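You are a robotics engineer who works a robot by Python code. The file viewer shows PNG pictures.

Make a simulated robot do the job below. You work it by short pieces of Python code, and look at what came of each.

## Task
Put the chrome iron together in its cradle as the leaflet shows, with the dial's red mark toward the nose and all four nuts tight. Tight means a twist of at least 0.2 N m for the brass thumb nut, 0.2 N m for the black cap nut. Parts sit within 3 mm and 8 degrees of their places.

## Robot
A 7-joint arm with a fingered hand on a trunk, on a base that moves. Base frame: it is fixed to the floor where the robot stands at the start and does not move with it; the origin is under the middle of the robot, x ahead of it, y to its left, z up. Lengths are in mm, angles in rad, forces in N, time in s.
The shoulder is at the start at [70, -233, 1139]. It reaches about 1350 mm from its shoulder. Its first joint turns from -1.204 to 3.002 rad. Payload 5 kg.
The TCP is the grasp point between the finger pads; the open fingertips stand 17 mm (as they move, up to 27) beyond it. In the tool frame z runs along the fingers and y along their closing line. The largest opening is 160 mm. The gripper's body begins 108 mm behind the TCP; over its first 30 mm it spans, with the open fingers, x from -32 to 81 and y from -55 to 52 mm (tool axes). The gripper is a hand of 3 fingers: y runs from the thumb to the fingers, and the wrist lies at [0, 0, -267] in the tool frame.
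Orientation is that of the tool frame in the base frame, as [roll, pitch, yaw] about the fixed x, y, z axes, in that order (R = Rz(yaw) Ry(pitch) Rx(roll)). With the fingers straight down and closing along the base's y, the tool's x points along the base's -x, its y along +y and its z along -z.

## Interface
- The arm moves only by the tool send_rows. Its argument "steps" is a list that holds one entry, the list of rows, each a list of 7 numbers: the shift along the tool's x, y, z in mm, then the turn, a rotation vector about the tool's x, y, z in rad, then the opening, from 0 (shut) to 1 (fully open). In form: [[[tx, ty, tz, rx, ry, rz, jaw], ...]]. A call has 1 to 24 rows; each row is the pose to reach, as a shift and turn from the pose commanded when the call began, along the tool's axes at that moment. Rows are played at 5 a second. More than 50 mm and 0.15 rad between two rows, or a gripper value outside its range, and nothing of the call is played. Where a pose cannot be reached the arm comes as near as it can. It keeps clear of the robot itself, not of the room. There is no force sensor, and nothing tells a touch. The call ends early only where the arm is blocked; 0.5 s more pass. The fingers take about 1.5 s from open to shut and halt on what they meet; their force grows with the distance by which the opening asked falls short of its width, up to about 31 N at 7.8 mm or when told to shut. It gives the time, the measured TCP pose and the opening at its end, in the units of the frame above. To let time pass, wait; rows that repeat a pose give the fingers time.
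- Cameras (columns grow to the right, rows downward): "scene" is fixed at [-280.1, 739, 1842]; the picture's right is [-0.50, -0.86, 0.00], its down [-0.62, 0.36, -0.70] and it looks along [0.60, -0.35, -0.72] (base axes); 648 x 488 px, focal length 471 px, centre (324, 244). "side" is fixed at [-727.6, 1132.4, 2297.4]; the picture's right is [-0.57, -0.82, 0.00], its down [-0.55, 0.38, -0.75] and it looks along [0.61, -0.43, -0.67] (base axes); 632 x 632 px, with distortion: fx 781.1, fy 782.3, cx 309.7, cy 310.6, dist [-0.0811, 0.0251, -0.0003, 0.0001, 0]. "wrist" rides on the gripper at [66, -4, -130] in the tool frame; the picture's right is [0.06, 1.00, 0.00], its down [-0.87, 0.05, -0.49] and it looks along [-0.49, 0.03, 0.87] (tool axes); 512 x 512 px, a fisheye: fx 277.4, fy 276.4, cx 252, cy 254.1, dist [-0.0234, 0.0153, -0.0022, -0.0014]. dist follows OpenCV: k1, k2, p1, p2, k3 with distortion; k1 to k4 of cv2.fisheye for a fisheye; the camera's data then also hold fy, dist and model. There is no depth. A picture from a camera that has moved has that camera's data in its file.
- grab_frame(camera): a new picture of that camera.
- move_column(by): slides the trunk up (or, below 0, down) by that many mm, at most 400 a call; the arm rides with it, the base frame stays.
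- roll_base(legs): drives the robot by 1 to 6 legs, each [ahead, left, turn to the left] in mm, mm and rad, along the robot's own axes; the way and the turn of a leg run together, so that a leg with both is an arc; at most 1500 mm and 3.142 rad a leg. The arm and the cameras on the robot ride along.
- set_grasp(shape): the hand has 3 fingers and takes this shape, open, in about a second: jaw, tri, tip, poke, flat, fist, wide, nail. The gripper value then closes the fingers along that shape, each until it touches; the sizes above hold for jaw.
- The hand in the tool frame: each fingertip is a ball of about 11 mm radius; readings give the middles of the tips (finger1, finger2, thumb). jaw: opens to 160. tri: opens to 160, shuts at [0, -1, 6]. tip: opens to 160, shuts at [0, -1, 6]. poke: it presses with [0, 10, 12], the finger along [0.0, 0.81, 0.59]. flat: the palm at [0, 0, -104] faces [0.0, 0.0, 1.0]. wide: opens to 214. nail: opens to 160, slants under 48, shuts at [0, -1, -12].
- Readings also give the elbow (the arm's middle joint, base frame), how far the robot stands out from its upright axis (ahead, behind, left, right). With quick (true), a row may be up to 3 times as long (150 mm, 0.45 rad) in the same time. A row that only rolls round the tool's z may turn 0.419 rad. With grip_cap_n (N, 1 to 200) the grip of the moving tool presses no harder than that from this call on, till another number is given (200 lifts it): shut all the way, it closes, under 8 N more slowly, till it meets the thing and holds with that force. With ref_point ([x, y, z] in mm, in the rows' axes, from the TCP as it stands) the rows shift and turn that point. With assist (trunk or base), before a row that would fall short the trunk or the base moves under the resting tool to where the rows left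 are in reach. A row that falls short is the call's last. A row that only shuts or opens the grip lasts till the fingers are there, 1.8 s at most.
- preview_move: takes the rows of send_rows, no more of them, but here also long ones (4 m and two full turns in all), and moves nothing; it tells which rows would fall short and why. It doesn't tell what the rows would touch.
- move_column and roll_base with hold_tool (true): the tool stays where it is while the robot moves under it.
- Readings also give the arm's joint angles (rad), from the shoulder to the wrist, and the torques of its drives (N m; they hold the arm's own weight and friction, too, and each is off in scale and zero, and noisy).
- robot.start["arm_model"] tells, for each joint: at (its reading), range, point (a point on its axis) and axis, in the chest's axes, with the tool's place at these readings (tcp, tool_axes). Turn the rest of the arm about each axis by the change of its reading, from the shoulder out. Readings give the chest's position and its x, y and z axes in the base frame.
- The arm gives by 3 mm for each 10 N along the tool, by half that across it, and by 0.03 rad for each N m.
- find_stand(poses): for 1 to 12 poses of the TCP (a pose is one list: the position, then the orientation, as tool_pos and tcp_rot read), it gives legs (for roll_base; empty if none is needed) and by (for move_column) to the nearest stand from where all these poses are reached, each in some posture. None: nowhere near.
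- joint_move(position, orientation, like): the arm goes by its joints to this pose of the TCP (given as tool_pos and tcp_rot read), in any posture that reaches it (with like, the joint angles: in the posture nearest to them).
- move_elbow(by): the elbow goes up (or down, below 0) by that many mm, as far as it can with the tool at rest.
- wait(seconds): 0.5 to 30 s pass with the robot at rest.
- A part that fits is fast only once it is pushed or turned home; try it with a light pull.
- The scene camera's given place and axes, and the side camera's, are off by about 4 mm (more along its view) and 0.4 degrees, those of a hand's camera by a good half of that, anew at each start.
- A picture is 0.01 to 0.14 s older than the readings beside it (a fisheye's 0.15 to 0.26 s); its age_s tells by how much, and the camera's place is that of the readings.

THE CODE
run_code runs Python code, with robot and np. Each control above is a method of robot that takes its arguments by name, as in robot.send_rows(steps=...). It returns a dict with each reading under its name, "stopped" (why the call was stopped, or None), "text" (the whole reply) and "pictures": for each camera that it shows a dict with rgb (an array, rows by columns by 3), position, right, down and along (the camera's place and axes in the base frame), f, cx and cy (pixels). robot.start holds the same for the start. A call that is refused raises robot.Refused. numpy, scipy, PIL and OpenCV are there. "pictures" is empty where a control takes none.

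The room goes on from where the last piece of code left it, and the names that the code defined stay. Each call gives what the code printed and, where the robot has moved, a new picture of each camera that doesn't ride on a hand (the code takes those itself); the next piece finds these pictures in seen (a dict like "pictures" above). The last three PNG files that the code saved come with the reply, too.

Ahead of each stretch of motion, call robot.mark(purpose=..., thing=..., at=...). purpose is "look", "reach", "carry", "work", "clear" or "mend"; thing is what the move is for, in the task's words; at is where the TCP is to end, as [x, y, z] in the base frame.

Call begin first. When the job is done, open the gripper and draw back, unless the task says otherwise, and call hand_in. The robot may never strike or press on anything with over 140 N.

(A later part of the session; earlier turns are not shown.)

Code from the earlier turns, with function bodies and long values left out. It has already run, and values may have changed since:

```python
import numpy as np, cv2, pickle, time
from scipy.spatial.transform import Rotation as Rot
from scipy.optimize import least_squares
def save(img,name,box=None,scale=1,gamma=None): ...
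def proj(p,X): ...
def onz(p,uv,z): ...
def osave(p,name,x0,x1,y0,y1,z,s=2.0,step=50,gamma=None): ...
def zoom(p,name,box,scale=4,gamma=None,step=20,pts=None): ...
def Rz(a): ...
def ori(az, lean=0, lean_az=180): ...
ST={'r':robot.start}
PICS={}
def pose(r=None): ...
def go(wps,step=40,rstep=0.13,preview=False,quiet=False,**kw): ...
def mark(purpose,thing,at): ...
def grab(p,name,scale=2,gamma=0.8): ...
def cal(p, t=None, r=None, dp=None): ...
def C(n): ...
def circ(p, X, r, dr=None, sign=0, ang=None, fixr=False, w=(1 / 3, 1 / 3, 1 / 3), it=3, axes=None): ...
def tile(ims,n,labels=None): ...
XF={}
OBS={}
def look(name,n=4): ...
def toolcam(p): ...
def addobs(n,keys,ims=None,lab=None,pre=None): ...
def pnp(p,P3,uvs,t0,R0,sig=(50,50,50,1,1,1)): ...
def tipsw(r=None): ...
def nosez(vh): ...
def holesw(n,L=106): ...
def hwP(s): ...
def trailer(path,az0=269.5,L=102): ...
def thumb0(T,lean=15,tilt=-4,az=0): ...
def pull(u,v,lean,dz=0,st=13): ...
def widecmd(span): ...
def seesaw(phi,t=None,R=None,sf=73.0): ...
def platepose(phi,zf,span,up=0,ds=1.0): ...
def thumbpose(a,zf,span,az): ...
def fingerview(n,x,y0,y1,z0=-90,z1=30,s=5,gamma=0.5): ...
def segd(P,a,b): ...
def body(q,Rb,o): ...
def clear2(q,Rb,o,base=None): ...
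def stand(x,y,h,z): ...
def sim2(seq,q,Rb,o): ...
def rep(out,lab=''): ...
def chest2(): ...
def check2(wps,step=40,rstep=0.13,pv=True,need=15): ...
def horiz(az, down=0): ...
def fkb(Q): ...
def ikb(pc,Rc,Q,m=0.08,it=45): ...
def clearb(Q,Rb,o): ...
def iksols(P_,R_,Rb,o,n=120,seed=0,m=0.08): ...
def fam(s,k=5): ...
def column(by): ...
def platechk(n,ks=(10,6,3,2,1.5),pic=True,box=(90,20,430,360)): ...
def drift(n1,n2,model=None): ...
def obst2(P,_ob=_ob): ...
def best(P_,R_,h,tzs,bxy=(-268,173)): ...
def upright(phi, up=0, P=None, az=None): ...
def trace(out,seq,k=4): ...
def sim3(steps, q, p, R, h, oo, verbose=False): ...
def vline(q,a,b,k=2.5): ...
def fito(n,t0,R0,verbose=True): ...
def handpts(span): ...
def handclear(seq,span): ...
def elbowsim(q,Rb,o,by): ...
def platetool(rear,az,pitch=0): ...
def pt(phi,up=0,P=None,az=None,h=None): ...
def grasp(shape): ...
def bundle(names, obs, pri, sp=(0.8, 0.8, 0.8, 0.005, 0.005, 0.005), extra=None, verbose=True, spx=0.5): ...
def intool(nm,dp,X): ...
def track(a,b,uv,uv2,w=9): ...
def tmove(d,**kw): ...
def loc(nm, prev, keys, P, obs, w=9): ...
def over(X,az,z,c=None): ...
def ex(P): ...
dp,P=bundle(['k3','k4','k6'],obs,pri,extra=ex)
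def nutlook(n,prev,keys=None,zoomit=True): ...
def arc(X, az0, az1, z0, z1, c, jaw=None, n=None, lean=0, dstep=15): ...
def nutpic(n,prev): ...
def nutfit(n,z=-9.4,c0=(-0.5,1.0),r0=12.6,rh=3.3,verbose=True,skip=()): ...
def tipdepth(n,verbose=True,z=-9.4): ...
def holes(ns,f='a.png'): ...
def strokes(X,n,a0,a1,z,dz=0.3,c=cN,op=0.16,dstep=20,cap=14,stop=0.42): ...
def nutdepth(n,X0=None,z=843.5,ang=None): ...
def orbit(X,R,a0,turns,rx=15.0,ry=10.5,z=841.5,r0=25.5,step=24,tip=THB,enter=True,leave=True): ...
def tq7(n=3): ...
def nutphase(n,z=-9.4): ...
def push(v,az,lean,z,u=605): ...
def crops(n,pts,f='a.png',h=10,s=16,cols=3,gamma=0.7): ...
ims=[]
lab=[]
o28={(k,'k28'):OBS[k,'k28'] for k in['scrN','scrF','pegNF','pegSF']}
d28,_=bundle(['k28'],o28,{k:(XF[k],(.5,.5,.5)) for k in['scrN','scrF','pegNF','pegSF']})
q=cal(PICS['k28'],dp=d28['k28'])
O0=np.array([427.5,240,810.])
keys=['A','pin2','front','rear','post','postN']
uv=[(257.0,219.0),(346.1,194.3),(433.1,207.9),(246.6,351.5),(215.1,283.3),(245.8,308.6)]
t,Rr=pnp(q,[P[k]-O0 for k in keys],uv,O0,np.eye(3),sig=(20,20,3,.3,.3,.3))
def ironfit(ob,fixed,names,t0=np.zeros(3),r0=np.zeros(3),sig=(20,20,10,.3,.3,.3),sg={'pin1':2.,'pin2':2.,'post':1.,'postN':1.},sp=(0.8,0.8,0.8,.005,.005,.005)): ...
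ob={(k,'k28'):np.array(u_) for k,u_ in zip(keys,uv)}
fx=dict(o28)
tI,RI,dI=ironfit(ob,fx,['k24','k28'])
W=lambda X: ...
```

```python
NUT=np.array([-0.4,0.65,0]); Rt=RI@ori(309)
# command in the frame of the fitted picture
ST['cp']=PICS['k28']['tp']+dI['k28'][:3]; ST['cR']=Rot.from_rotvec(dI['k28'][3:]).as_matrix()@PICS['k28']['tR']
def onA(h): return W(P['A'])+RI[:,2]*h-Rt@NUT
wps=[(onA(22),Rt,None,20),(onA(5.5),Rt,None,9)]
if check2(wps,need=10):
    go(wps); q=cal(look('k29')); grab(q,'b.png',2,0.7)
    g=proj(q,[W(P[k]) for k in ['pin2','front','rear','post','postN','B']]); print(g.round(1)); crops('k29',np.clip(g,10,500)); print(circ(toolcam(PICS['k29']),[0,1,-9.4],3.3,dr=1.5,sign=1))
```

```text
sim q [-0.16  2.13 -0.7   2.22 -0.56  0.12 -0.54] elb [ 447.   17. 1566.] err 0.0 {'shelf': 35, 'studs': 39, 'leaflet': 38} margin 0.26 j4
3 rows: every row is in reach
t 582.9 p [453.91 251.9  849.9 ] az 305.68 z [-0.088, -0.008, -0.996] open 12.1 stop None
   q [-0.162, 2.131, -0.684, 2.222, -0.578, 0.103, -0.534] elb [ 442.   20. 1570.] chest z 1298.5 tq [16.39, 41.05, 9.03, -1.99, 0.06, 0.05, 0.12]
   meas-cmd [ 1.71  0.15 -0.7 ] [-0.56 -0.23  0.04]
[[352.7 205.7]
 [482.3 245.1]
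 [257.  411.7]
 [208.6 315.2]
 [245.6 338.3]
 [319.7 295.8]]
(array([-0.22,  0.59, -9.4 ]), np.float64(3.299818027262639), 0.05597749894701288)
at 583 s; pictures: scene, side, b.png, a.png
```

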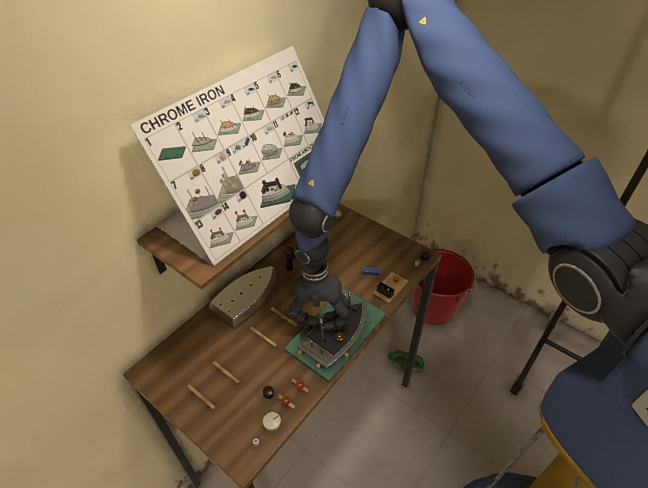

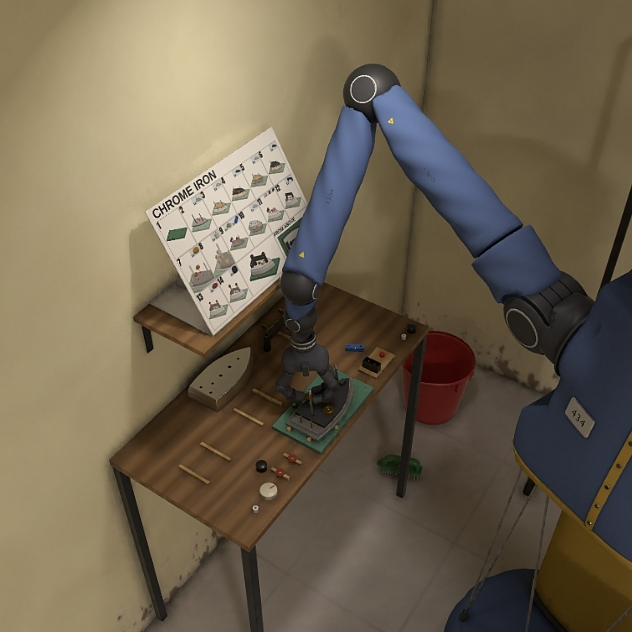

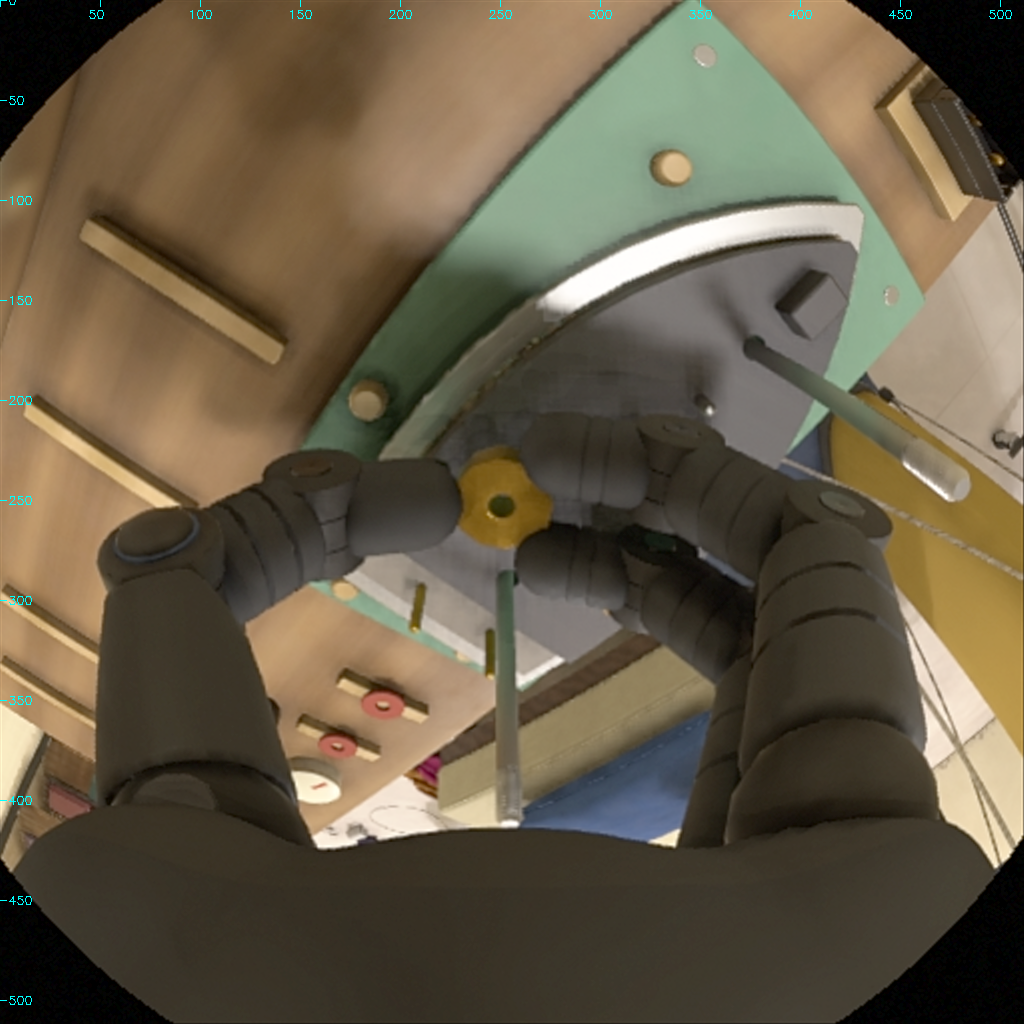

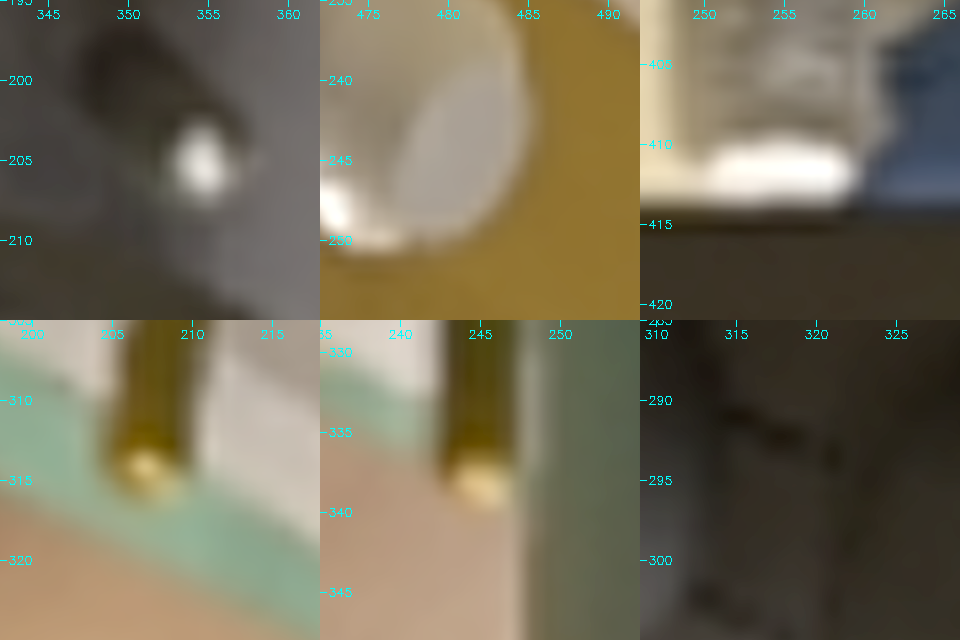

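```python
ims=[];lab=[]; addobs('k29',['scrN','scrF','pegNF','pegSF'],ims,lab); save(tile(ims,4,lab),'a.png',scale=2)
for k in['scrN','scrF','pegNF','pegSF']: fx[k,'k29']=OBS[k,'k29']
# the plate has turned a little on its studs
P['pin2']=P['pin2']+[-2.0,0.3,0]; P['pin1']=P['pin1']+[-1.3,0.3,0]
ob.update({('pin2','k29'):(354.6,205.2),('front','k29'):(480.9,244.3),('rear','k29'):(254.8,411.9),('post','k29'):(207.4,314.7),('postN','k29'):(245.0,338.3)})
tI,RI,dI=ironfit(ob,fx,['k24','k28','k29'],sg={'pin1':1.5,'pin2':1.2,'post':.8,'postN':.8})
print(intool('k29',dI,W(P['A'])))
```

```text
iron shift [-8.16  1.12  4.56] rot [-0.39  5.21 -3.05]
{'A/k28': [0.3, -0.0], 'pin2/k28': [-2.0, 1.8], 'front/k28': [-0.1, -0.1], 'rear/k28': [0.1, -0.1], 'post/k28': [-0.3, 0.0], 'postN/k28': [-0.1, 0.2], 'front/k24': [0.1, 0.4], 'rear/k24': [0.2, -0.3], 'B/k24': [0.3, -0.3], 'pin2/k24': [-1.0, 0.5], 'pin1/k24': [-0.9, 0.6], 'pin2/k29': [-1.7, 1.9], 'front/k29': [0.4, -0.0], 'rear/k29': [-0.0, -0.2], 'post/k29': [0.0, 0.1], 'postN/k29': [-0.2, -0.6]}
k24 dp [-0.13  0.13  0.5 ] [0.12 0.12 0.24]
k28 dp [-0.81  0.76 -0.91] [ 0.07  0.26 -0.01]
k29 dp [-1.25 -0.19 -0.44] [ 0.06  0.1  -0.23]
[-1.01  0.9   4.34]
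at 583 s; pictures: a.png
```

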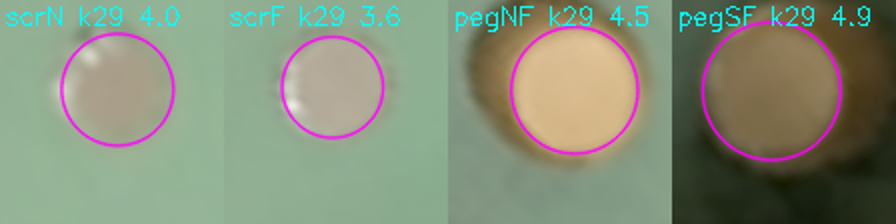

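```python
go([tmove([-0.6,0.3,2.5]),tmove([-0.6,0.3,5.5]),tmove([-0.6,0.3,8.5]),tmove([-0.6,0.3,11.2])]); q=cal(look('k30')); print(ST['r']['fingertips'],ST['r']['joint torques'],circ(toolcam(PICS['k30']),[0,1,-9.4],3.3,dr=1.5,sign=1))
save(tile([zoom(C(k),None,(212,212,292,292),8,0.6,10) for k in('k29','k30')],2),'a.png')
```

```text
t 584.4 p [453.39 252.21 838.3 ] az 305.68 z [-0.088, -0.008, -0.996] open 11.8 stop None
   q [-0.176, 2.11, -0.679, 2.215, -0.579, 0.086, -0.539] elb [ 450.   20. 1558.] chest z 1298.5 tq [16.07, 41.86, 7.57, -2.84, -0.46, -0.52, 0.13]
   meas-cmd [ 2.8   0.13 -1.2 ] [-0.56 -0.23  0.04]
[[15.2, 13.9, -12.4], [-15.0, 15.4, -12.8], [0.1, -21.2, -12.4]] [14.99, 41.42, 8.52, -3.71, -0.61, -0.56, 0.15] (array([-0.79,  1.07, -9.4 ]), np.float64(3.3802265043545847), 0.05288626985405154)
at 585 s; pictures: scene, side, a.png
```

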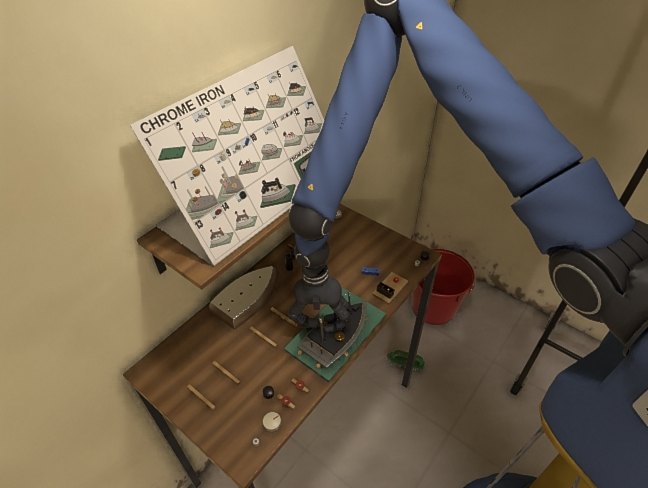

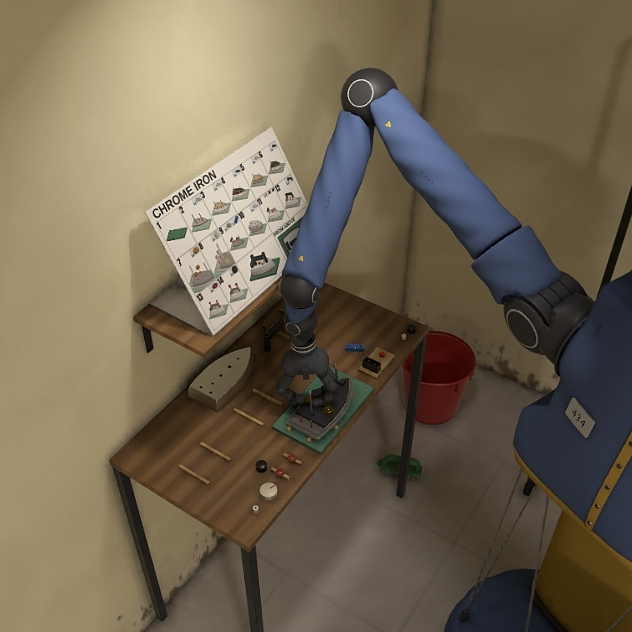

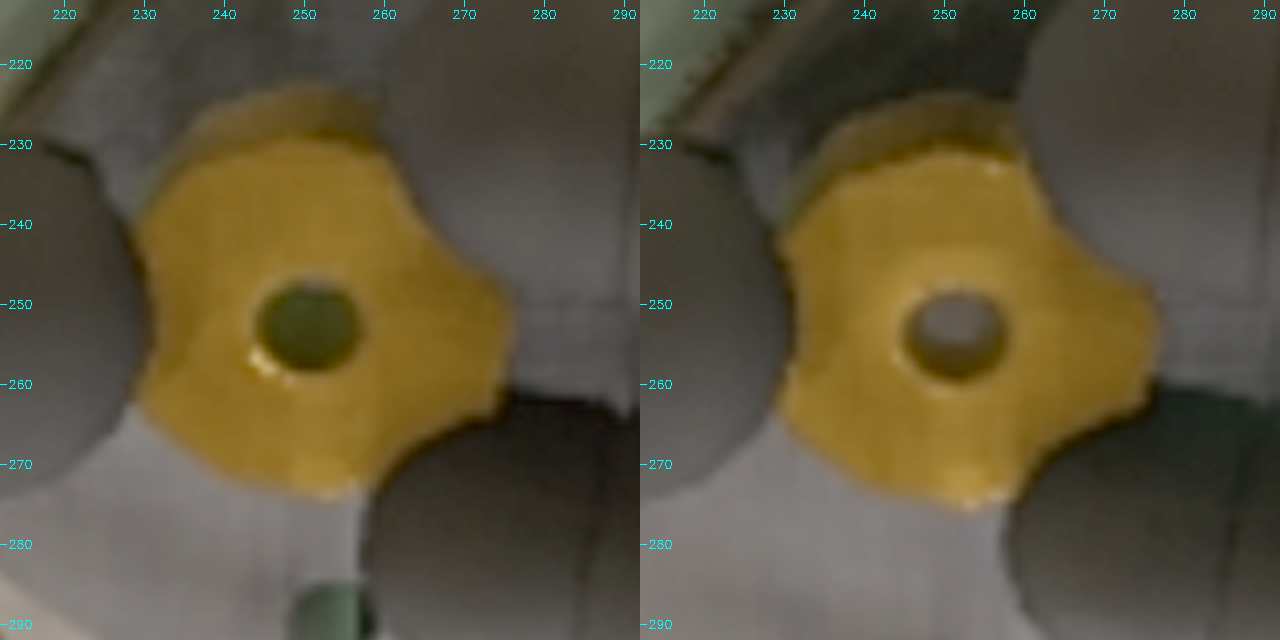

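```python
def troll(deg,c,dz=0.0,jaw=None,dstep=11):
    # roll about the tool's z through c (deg>0: clockwise seen from above)
    n=max(1,int(np.ceil(abs(deg)/dstep))); p0,R0=ST['cp'],ST['cR']; X=p0+R0@c
    return [(X+R0@[0,0,dz*t]-R0@Rz(deg*t)@c,R0@Rz(deg*t),jaw) for t in np.linspace(0,1,n+1)[1:]]
mark('work','second brass thumb nut',ST['cp'])
go(troll(32,np.array([-0.6,1,0]),0.4,0.0,dstep=8),rstep=0.41,grip_cap_n=12); look('k31'); nutphase('k30'); nutphase('k31'); print(ST['r']['joint torques'])
go([(None,None,0.16)]); print(ST['r']['fingertips'])
osave(C('k21'),'a.png',345,510,95,350,821,4,10,0.7); save(tile([zoom(C(k),None,(212,212,292,292),8,0.6,10) for k in('k30','k31')],2),'b.png')
```

```text
t 586.1 p [453.58 251.6  838.5 ] az 273.54 z [-0.082, -0.004, -0.997] open 9.9 stop None
   q [-0.126, 2.086, -0.693, 2.217, -0.625, 0.079, 0.014] elb [ 450.    3. 1550.] chest z 1297.1 tq [14.08, 41.74, 7.1, -0.66, -0.72, 0.12, 0.15]
   meas-cmd [ 3.15  0.15 -0.61] [-0.37 -0.52 -0.2 ]
k30 az 305.7 centre [-0.72  1.04] apothem 12.41 vertex in tool 22.9 world 12.8 res 0.08 93
k31 az 273.5 centre [-0.7   1.19] apothem 12.44 vertex in tool 22.4 world 11.1 res 0.08 88
[14.09, 42.19, 7.31, -1.61, -0.56, 0.01, 0.17]
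t 588.2 p [453.04 250.2  838.3 ] az 273.60 z [-0.085, -0.006, -0.996] open 26.1 stop None
   q [-0.126, 2.084, -0.693, 2.213, -0.625, 0.084, 0.012] elb [ 450.    3. 1550.] chest z 1297.2 tq [15.0, 41.01, 9.94, -1.74, -0.03, -0.06, 0.22]
   meas-cmd [ 2.61 -1.25 -0.81] [-0.5  -0.36 -0.14]
[[15.1, 23.7, -12.4], [-15.1, 25.0, -11.2], [0.1, -26.1, -13.0]]
at 588 s; pictures: scene, side, a.png, b.png
```

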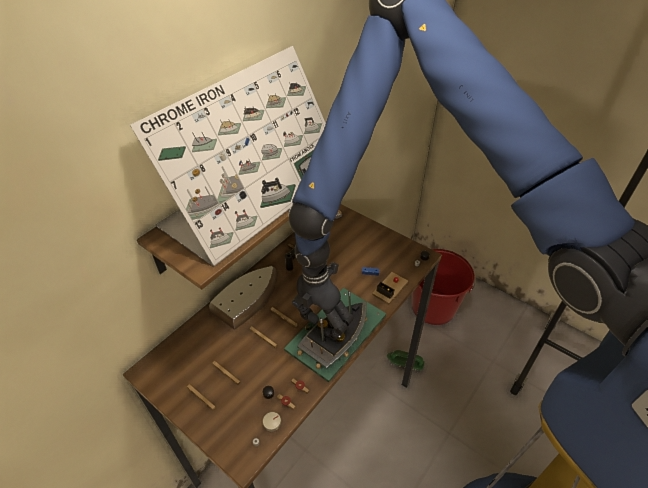

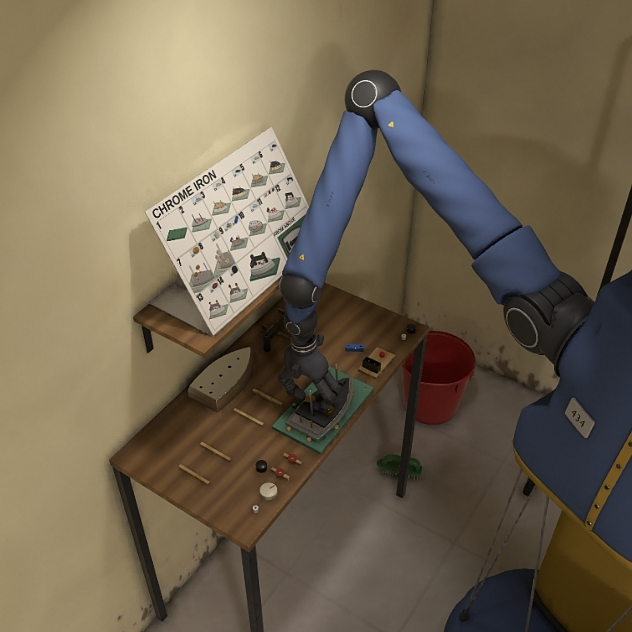

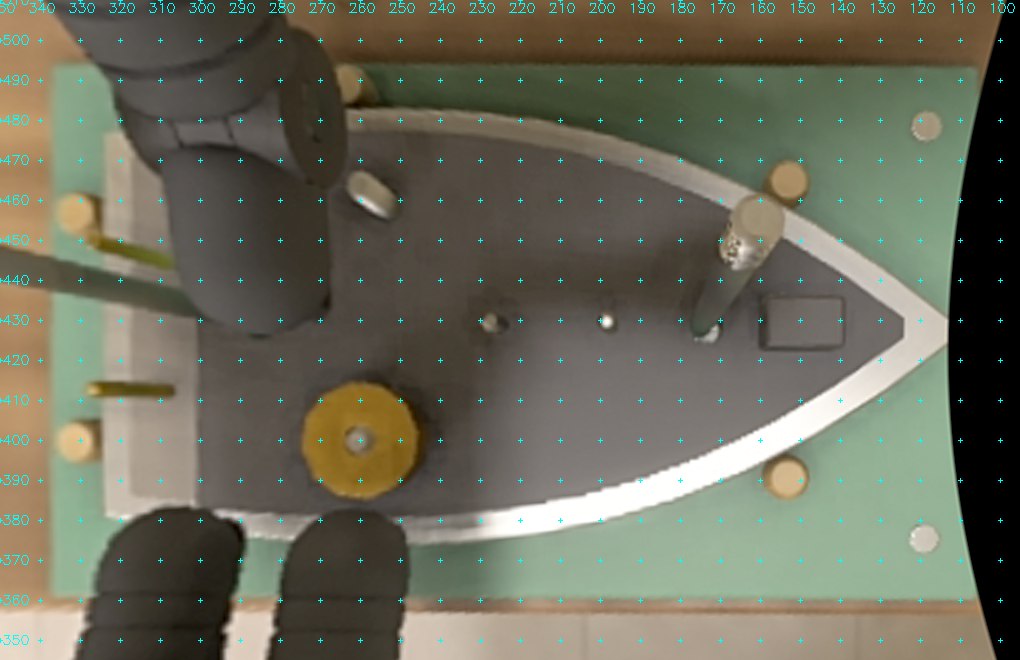

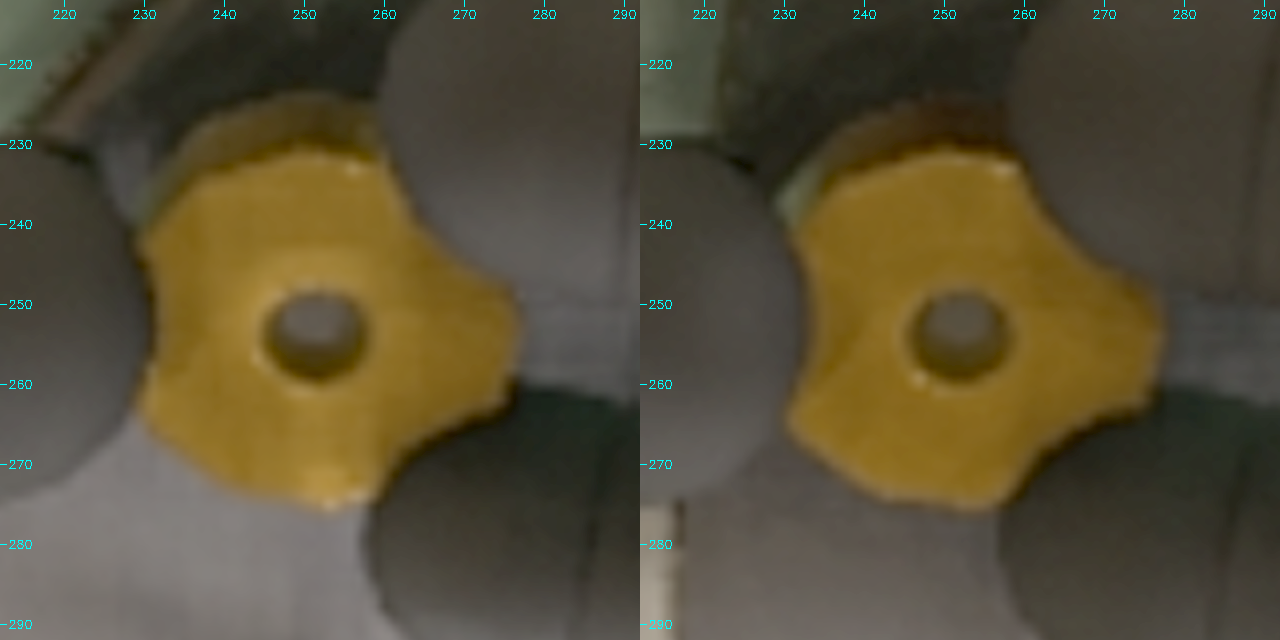

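```python
p0=ST['cp'].copy(); Rp=ori(280)
wps=[(p0+RI[:,2]*20+[0,-3,0],None,0.17),([450,222,868],ori(276,3,0),0.2),([440,219,884],ori(277),0.5),([426,212,884],Rp,0.8),([425,211,850],Rp,0.8)]
mark('mend','soleplate',[425,211,831])
if check2(wps,need=10):
    go(wps,step=25); q=cal(look('k32')); print(ST['r']['fingertips'],tipsw()); grab(q,'a.png',2,0.7); osave(q,'b.png',335,520,95,350,828,4,10,0.7)
```

```text
sim q [-0.06  2.15 -0.83  2.34 -0.55 -0.07 -0.1 ] elb [ 434.  -11. 1574.] err 0.0 {'shelf': 37, 'studs': 25, 'leaflet': 40} margin 0.15 j4
5 rows: every row is in reach
t 590.1 p [426.54 211.46 849.7 ] az 279.79 z [0.003, -0.011, -1.0] open 119.9 stop None
   q [-0.066, 2.145, -0.82, 2.34, -0.562, -0.077, -0.087] elb [ 431.   -8. 1579.] chest z 1299.3 tq [12.12, 40.05, 8.38, -1.18, -0.25, -0.08, 0.21]
   meas-cmd [ 1.54  0.46 -0.3 ] [-0.61 -0.2  -0.21]
[[15.5, 73.7, 5.3], [-14.9, 74.3, 7.1], [-0.7, -76.4, 4.9]] [[356.51 183.74 844.35]
 [350.75 213.57 842.22]
 [501.67 225.22 844.81]]
at 591 s; pictures: scene, side, a.png, b.png
```

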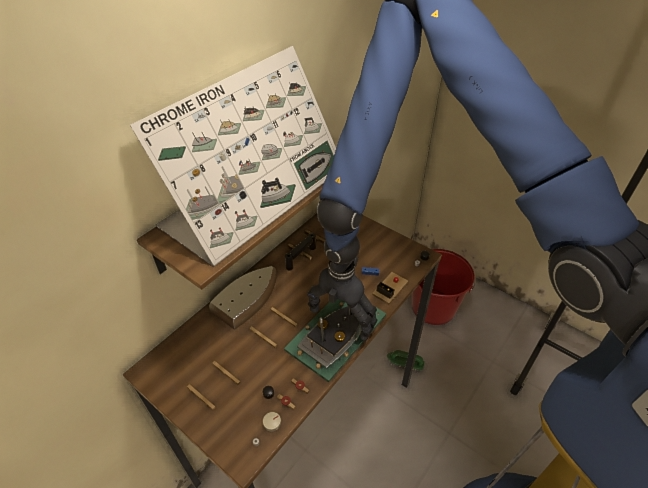

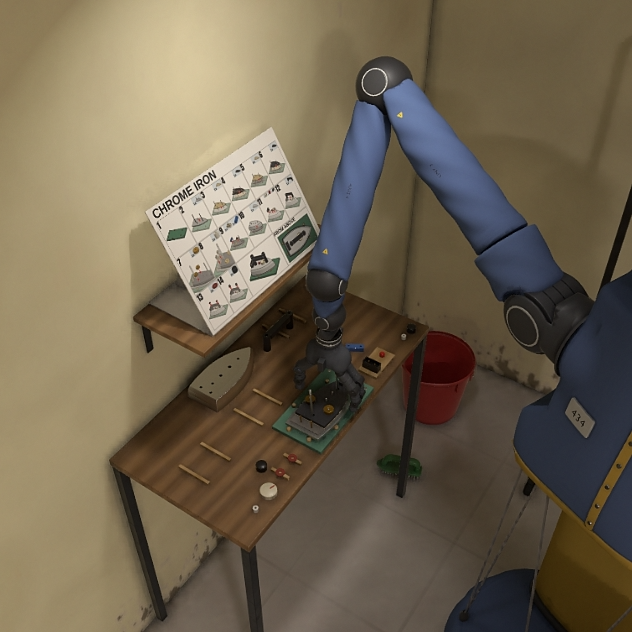

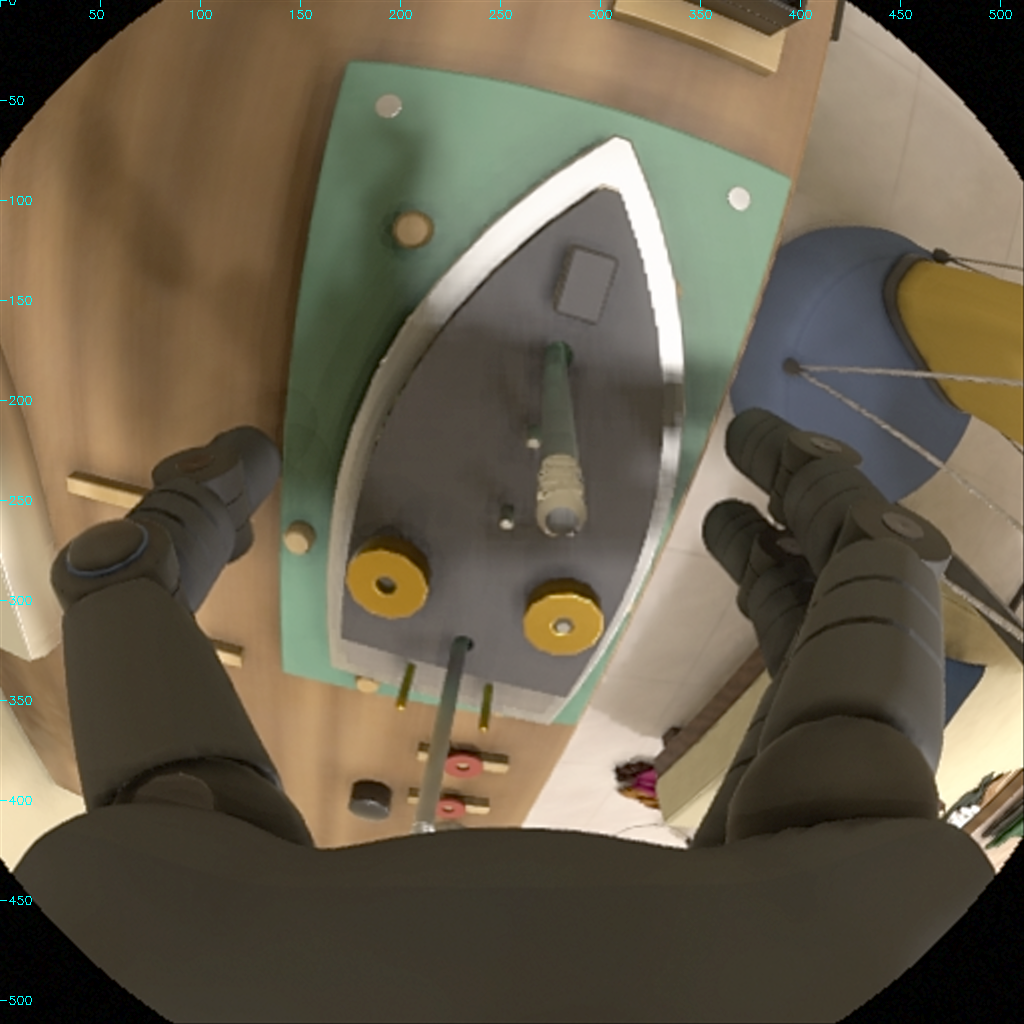

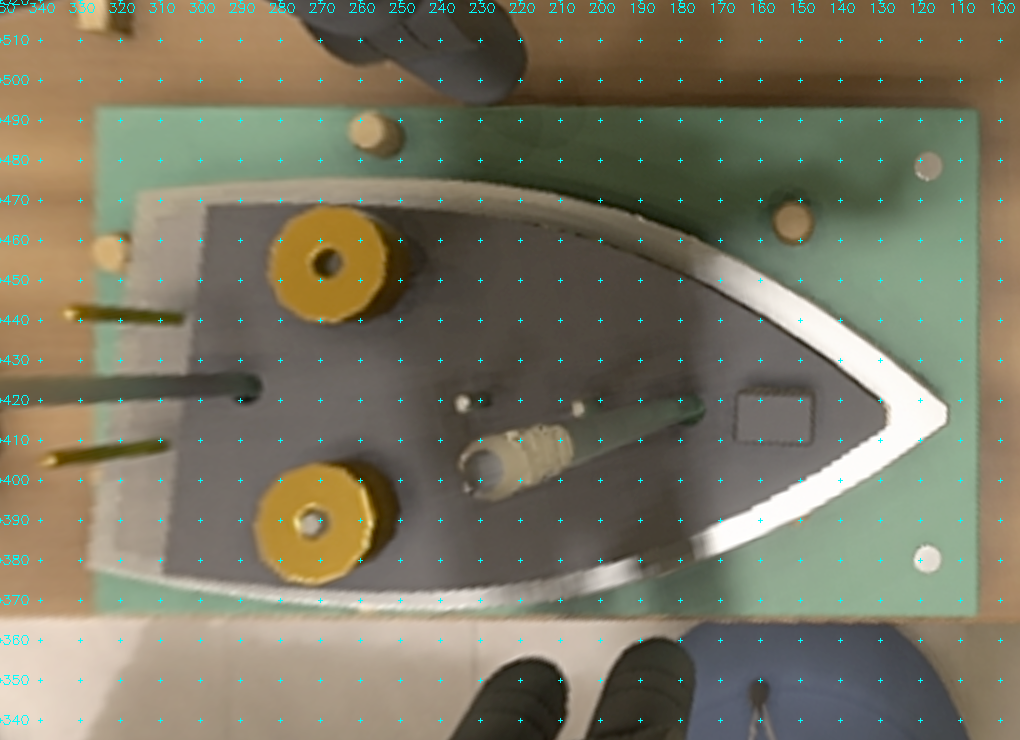

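```python
p0=ST['cp'].copy()
wps=[([p0[0]+3,p0[1]+1,830.5],None,None,12),([p0[0]+9,p0[1]+1,830.5],None,None,6),([p0[0]+23,p0[1]-2.5,830],None,None,3.5)]
go(wps); q=cal(look('k33')); print(ST['r']['fingertips'],ST['r']['joint torques'],tipsw()); grab(q,'a.png',2,0.7); osave(q,'b.png',335,520,95,350,821,4,10,0.7)
```

```text
t 592.7 p [448.23 206.27 829.1 ] az 279.73 z [-0.003, -0.01, -1.0] open 129.2 stop None
   q [-0.091, 2.112, -0.827, 2.278, -0.548, -0.063, -0.127] elb [ 438.   -5. 1562.] chest z 1297.6 tq [13.64, 42.23, 8.12, -4.4, -0.21, -1.28, 0.11]
   meas-cmd [ 0.23 -2.23 -0.9 ] [-0.55  0.17 -0.27]
[[15.2, 74.9, 6.5], [-15.0, 76.5, 6.9], [-0.7, -76.4, 4.9]] [13.82, 43.6, 7.41, -3.93, -0.15, -1.26, 0.15] [[376.81 178.19 823.08]
 [370.07 207.66 822.42]
 [523.17 219.73 823.84]]
at 593 s; pictures: scene, side, a.png, b.png
```

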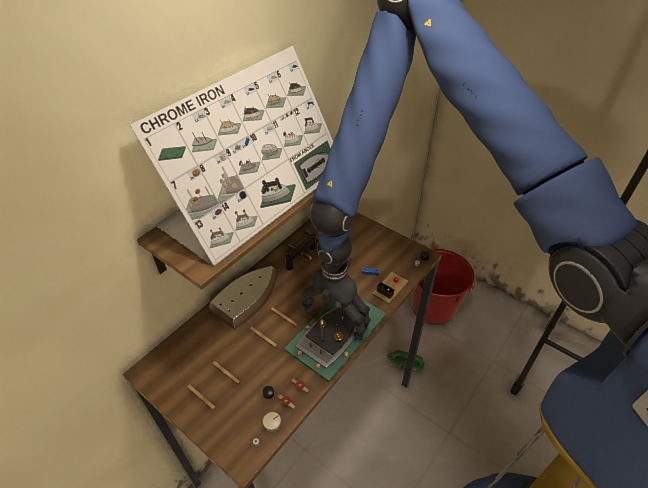

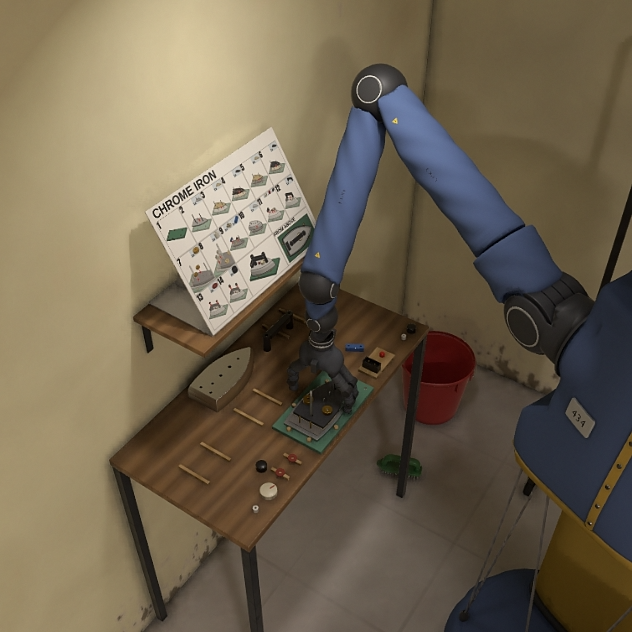

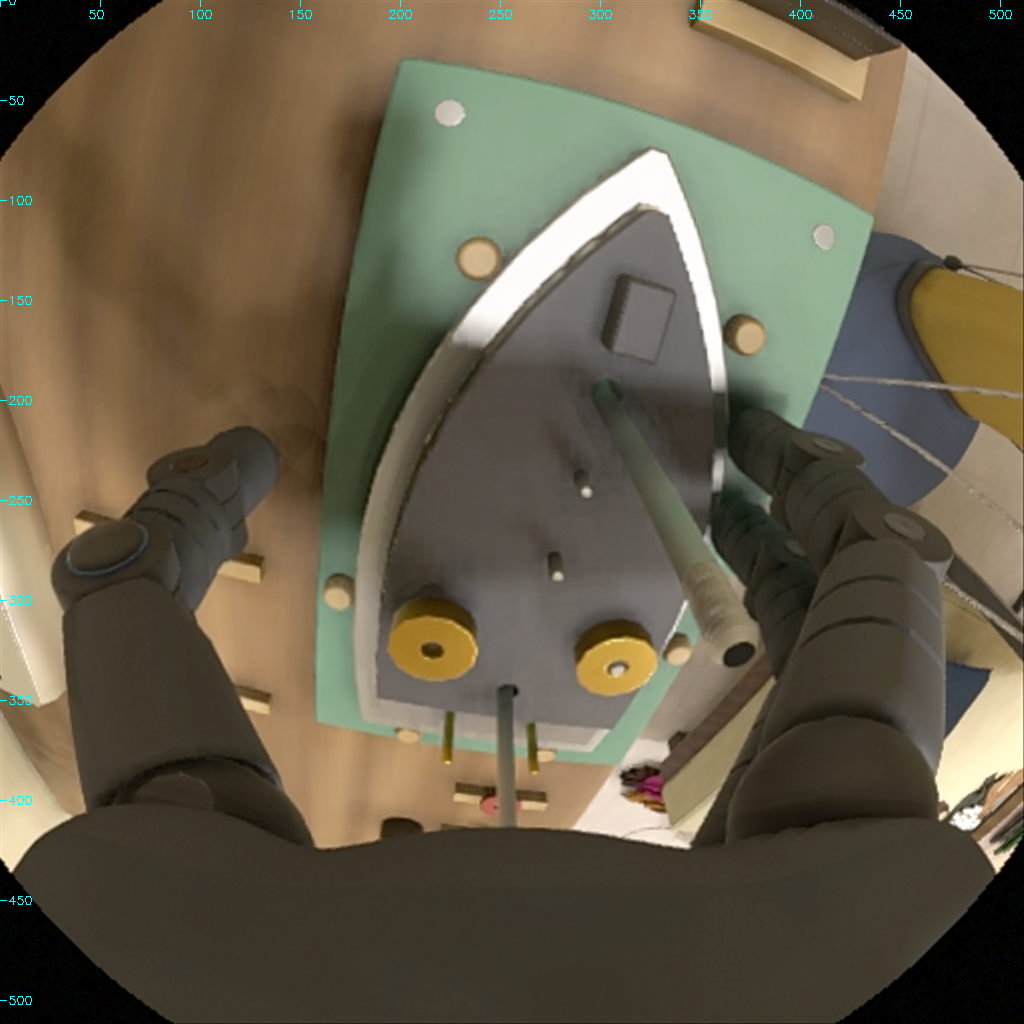

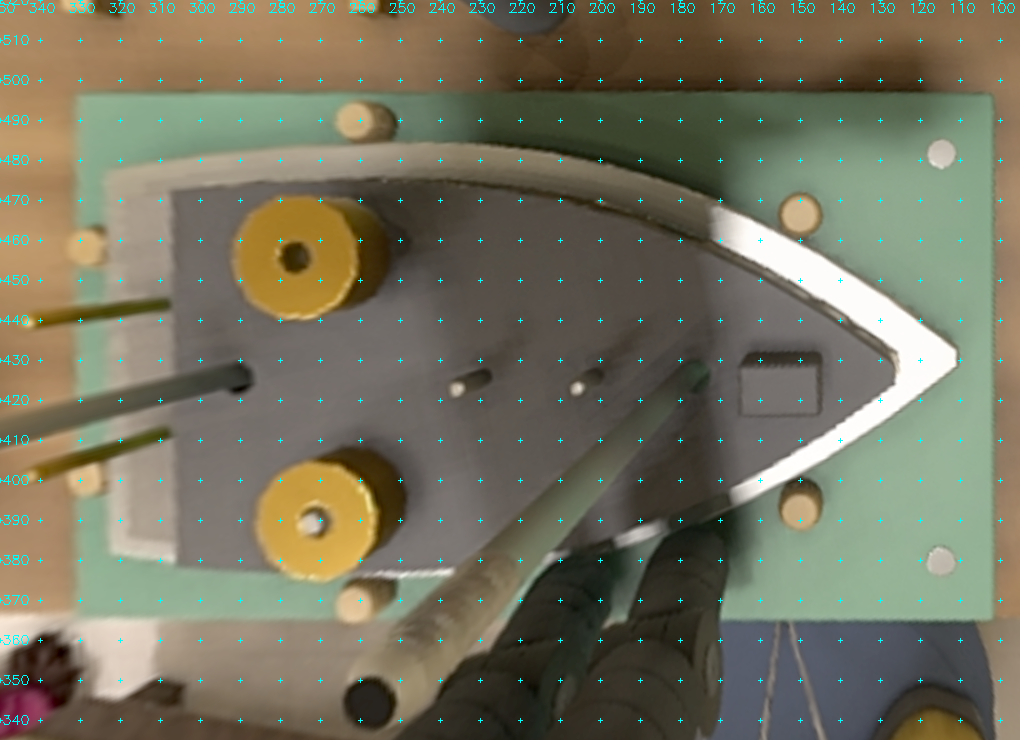

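```python
crops('k33',[(369,326),(309,335),(224,380),(267,385),(293,245),(279,287)],'a.png')
ims=[];lab=[]; addobs('k33',['scrN','scrF','pegNF','pegSF','pegNN','pegSN'],ims,lab); save(tile(ims,6,lab),'b.png',scale=2)
```

```text
at 593 s; pictures: a.png, b.png
```

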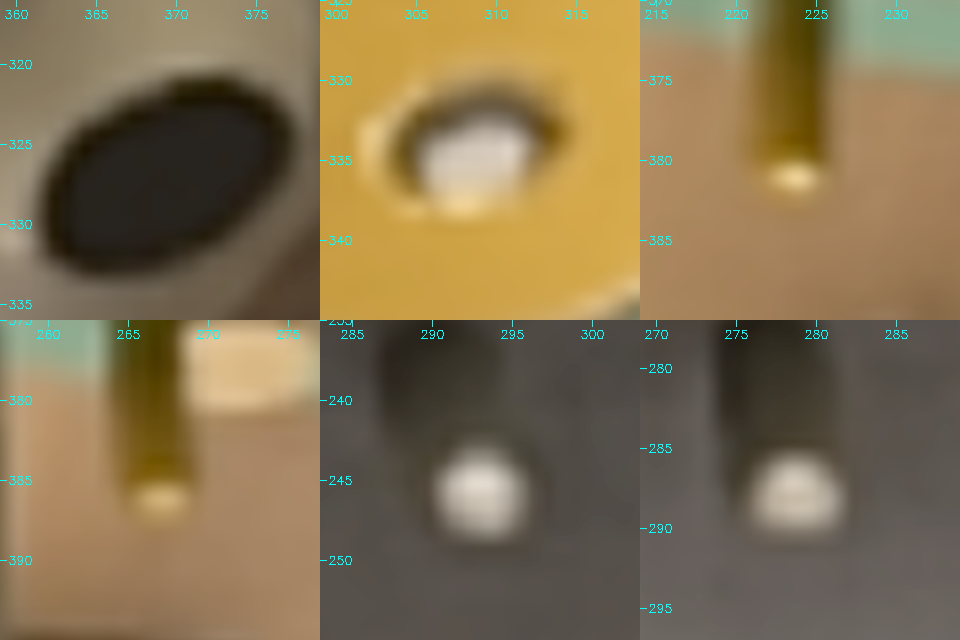

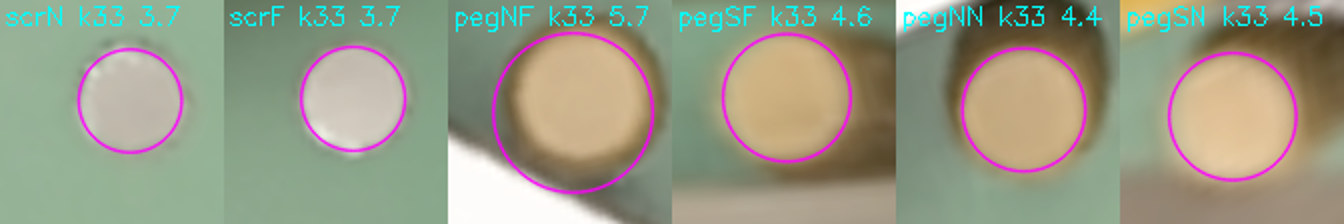

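```python
ob={('front','k33'):(369.5,327.0),('B','k33'):(308.6,335.3),('post','k33'):(223.6,381.0),('postN','k33'):(266.9,386.2),('pin2','k33'):(293.0,245.9),('pin1','k33'):(278.8,287.9)}
fx={(k,'k33'):OBS[k,'k33'] for k in['scrN','scrF','pegSF','pegNN','pegSN']}
tI,RI,dI=ironfit(ob,fx,['k33'],sig=(5,5,3,.05,.05,.05),sg={'pin1':2,'pin2':2,'post':.8,'postN':.8})
print(W(P['A']),W(P['B']),W(P['front']),W(P['rear']))
q=cal(PICS['k33'],dp=dI['k33']); print('pins',onz(q,[(278.8,287.9),(293.0,245.9)],839.3))
X,r,e=circ(q,onz(q,(216,325),845.6)[0],12.5,dr=2.5,sign=-1,w=(.6,.4,-1),it=4); print('nut A',X,r)
X,r,e=circ(q,onz(q,(308.5,333.5),841.4)[0],12.5,dr=2.5,sign=-1,w=(.6,.4,-1),it=4); print('nut B',X,r)
```

```text
iron shift [ 0.22  0.5  -1.08] rot [-0.06  0.08 -0.69]
{'front/k33': [-0.0, 0.0], 'B/k33': [0.6, -0.5], 'post/k33': [-0.4, -0.0], 'postN/k33': [-0.5, 0.5], 'pin2/k33': [-0.3, 3.3], 'pin1/k33': [-1.8, 2.8]}
k33 dp [-0.7   1.08 -0.79] [-0.11 -0.01 -0.08]
[455.97 252.31 842.02] [399.87 252.27 842.11] [428.09 176.1  918.93] [427.97 282.37 918.83]
pins [[427.54 223.81 839.3 ]
 [427.7  197.97 839.3 ]]
nut A [456.27 252.2  845.6 ] 12.625932805820026
nut B [400.36 251.98 841.4 ] 12.572317684933765
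at 593 s; pictures: none, as the robot has not moved
```

```python
p0=ST['cp'].copy(); R=ori(265); XA=np.array([455.4,252.0,0]); TH2=np.array([-0.2,-61.7,4.9])
w=orbit(XA,R,300,3,rx=15,ry=10.5,z=842.5,tip=TH2,r0=26)
pre=[(p0+[-7,2,3],None,None),(p0+[-9,4,30],None,0.78),(w[0][0]+[0,0,20],R,0.62)]
mark('work','second brass thumb nut',w[0][0])
if check2(pre+w,need=10):
    go(pre,step=25,quiet=True,grip_cap_n=14); print(ST['r']['fingertips'],tipsw()[2],pose()[0]-ST['cp'])
    go([(w[0][0]+[0,0,6],None,None)]+w); q=cal(look('k34')); print(ST['r']['fingertips'])
    grab(q,'b.png',2,0.7)
```

```text
sim q [-0.09  2.11 -0.74  2.36 -0.61 -0.09  0.23] elb [ 444.   -5. 1558.] err 0.0 {'shelf': 70, 'studs': 15, 'parts': 83, 'leaflet': 71} margin 0.12 j4
52 rows: every row is in reach
[[14.6, 62.2, 7.1], [-15.4, 61.0, 6.8], [0.0, -64.9, 5.5]] [480.5  235.17 862.49] [ 0.86 -0.85 -0.1 ]
t 605.8 p [409.32 232.62 849.8 ] az 265.58 z [0.013, -0.003, -1.0] open 100.5 stop None
   q [-0.091, 2.107, -0.74, 2.363, -0.62, -0.119, 0.218] elb [ 441.   -4. 1560.] chest z 1300.1 tq [10.81, 37.49, 6.95, 0.01, -0.32, 0.41, 0.08]
   meas-cmd [ 2.41 -2.04  2.4 ] [-0.18 -0.77  0.58]
[[15.3, 59.8, 7.2], [-15.0, 60.2, 5.7], [0.3, -60.9, 5.3]]
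at 607 s; pictures: scene, side, b.png
```

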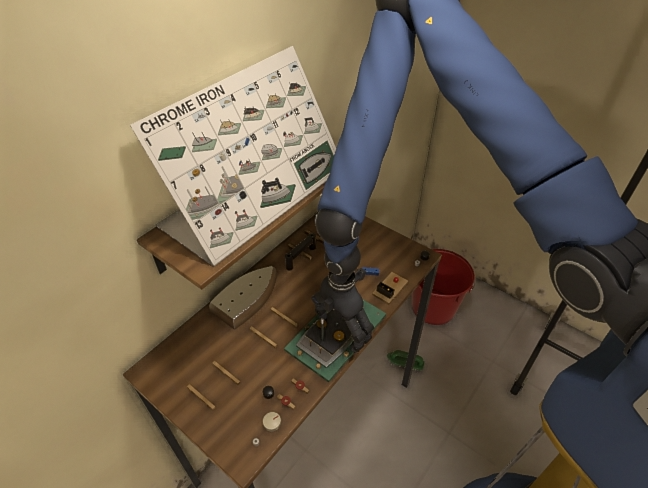

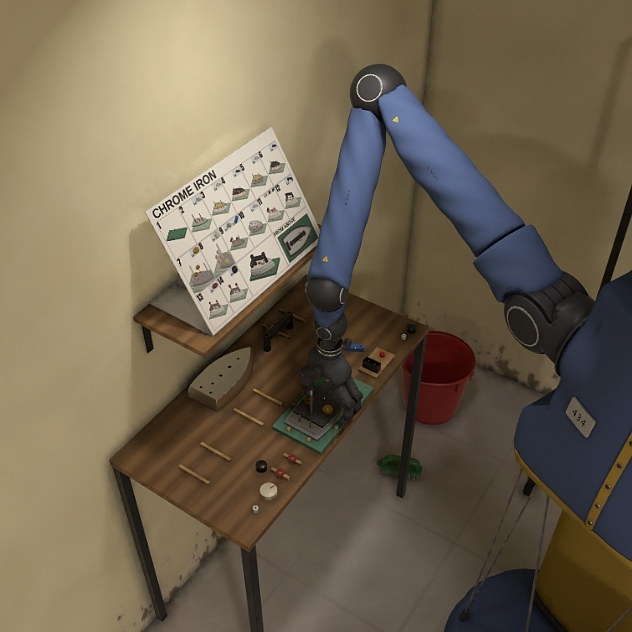

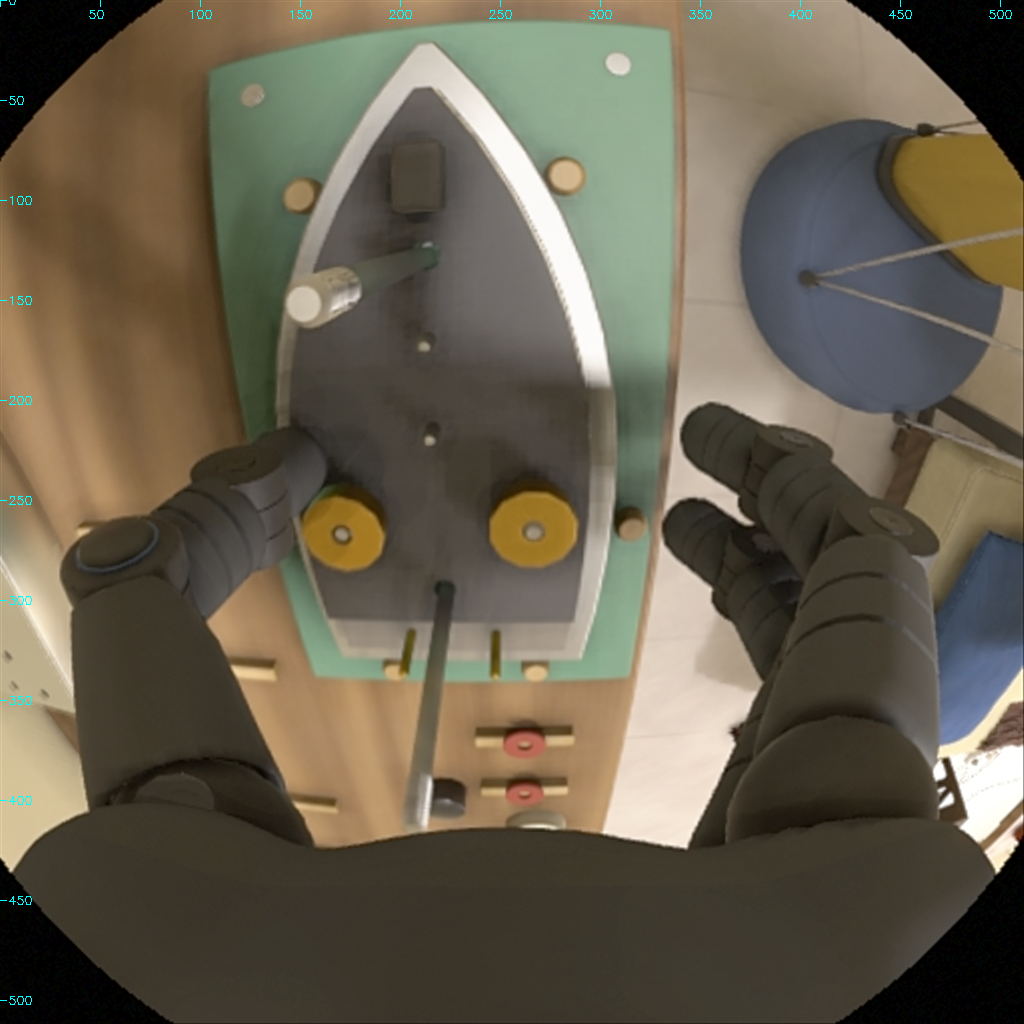

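```python
q=C('k34'); save(tile([nutdepth('k34',X0=onz(q,uv_,843.2)[0],z=843.2) for uv_ in[(170.7,267.3),(267,266)]],2),'a.png'); print(ST['r']['joint torques'])
```

```text
k34 nut [457.63 250.18] r 12.81 disc r 1.97 off [ 0.09 -0.13] stud above nut -0.09 across -0.14
k34 nut [400.58 249.65] r 12.69 disc r 2.08 off [-0.03  0.73] stud above nut 1.19 across -0.01
[12.11, 37.95, 7.16, 0.11, 0.23, 0.15, 0.31]
at 607 s; pictures: a.png
```

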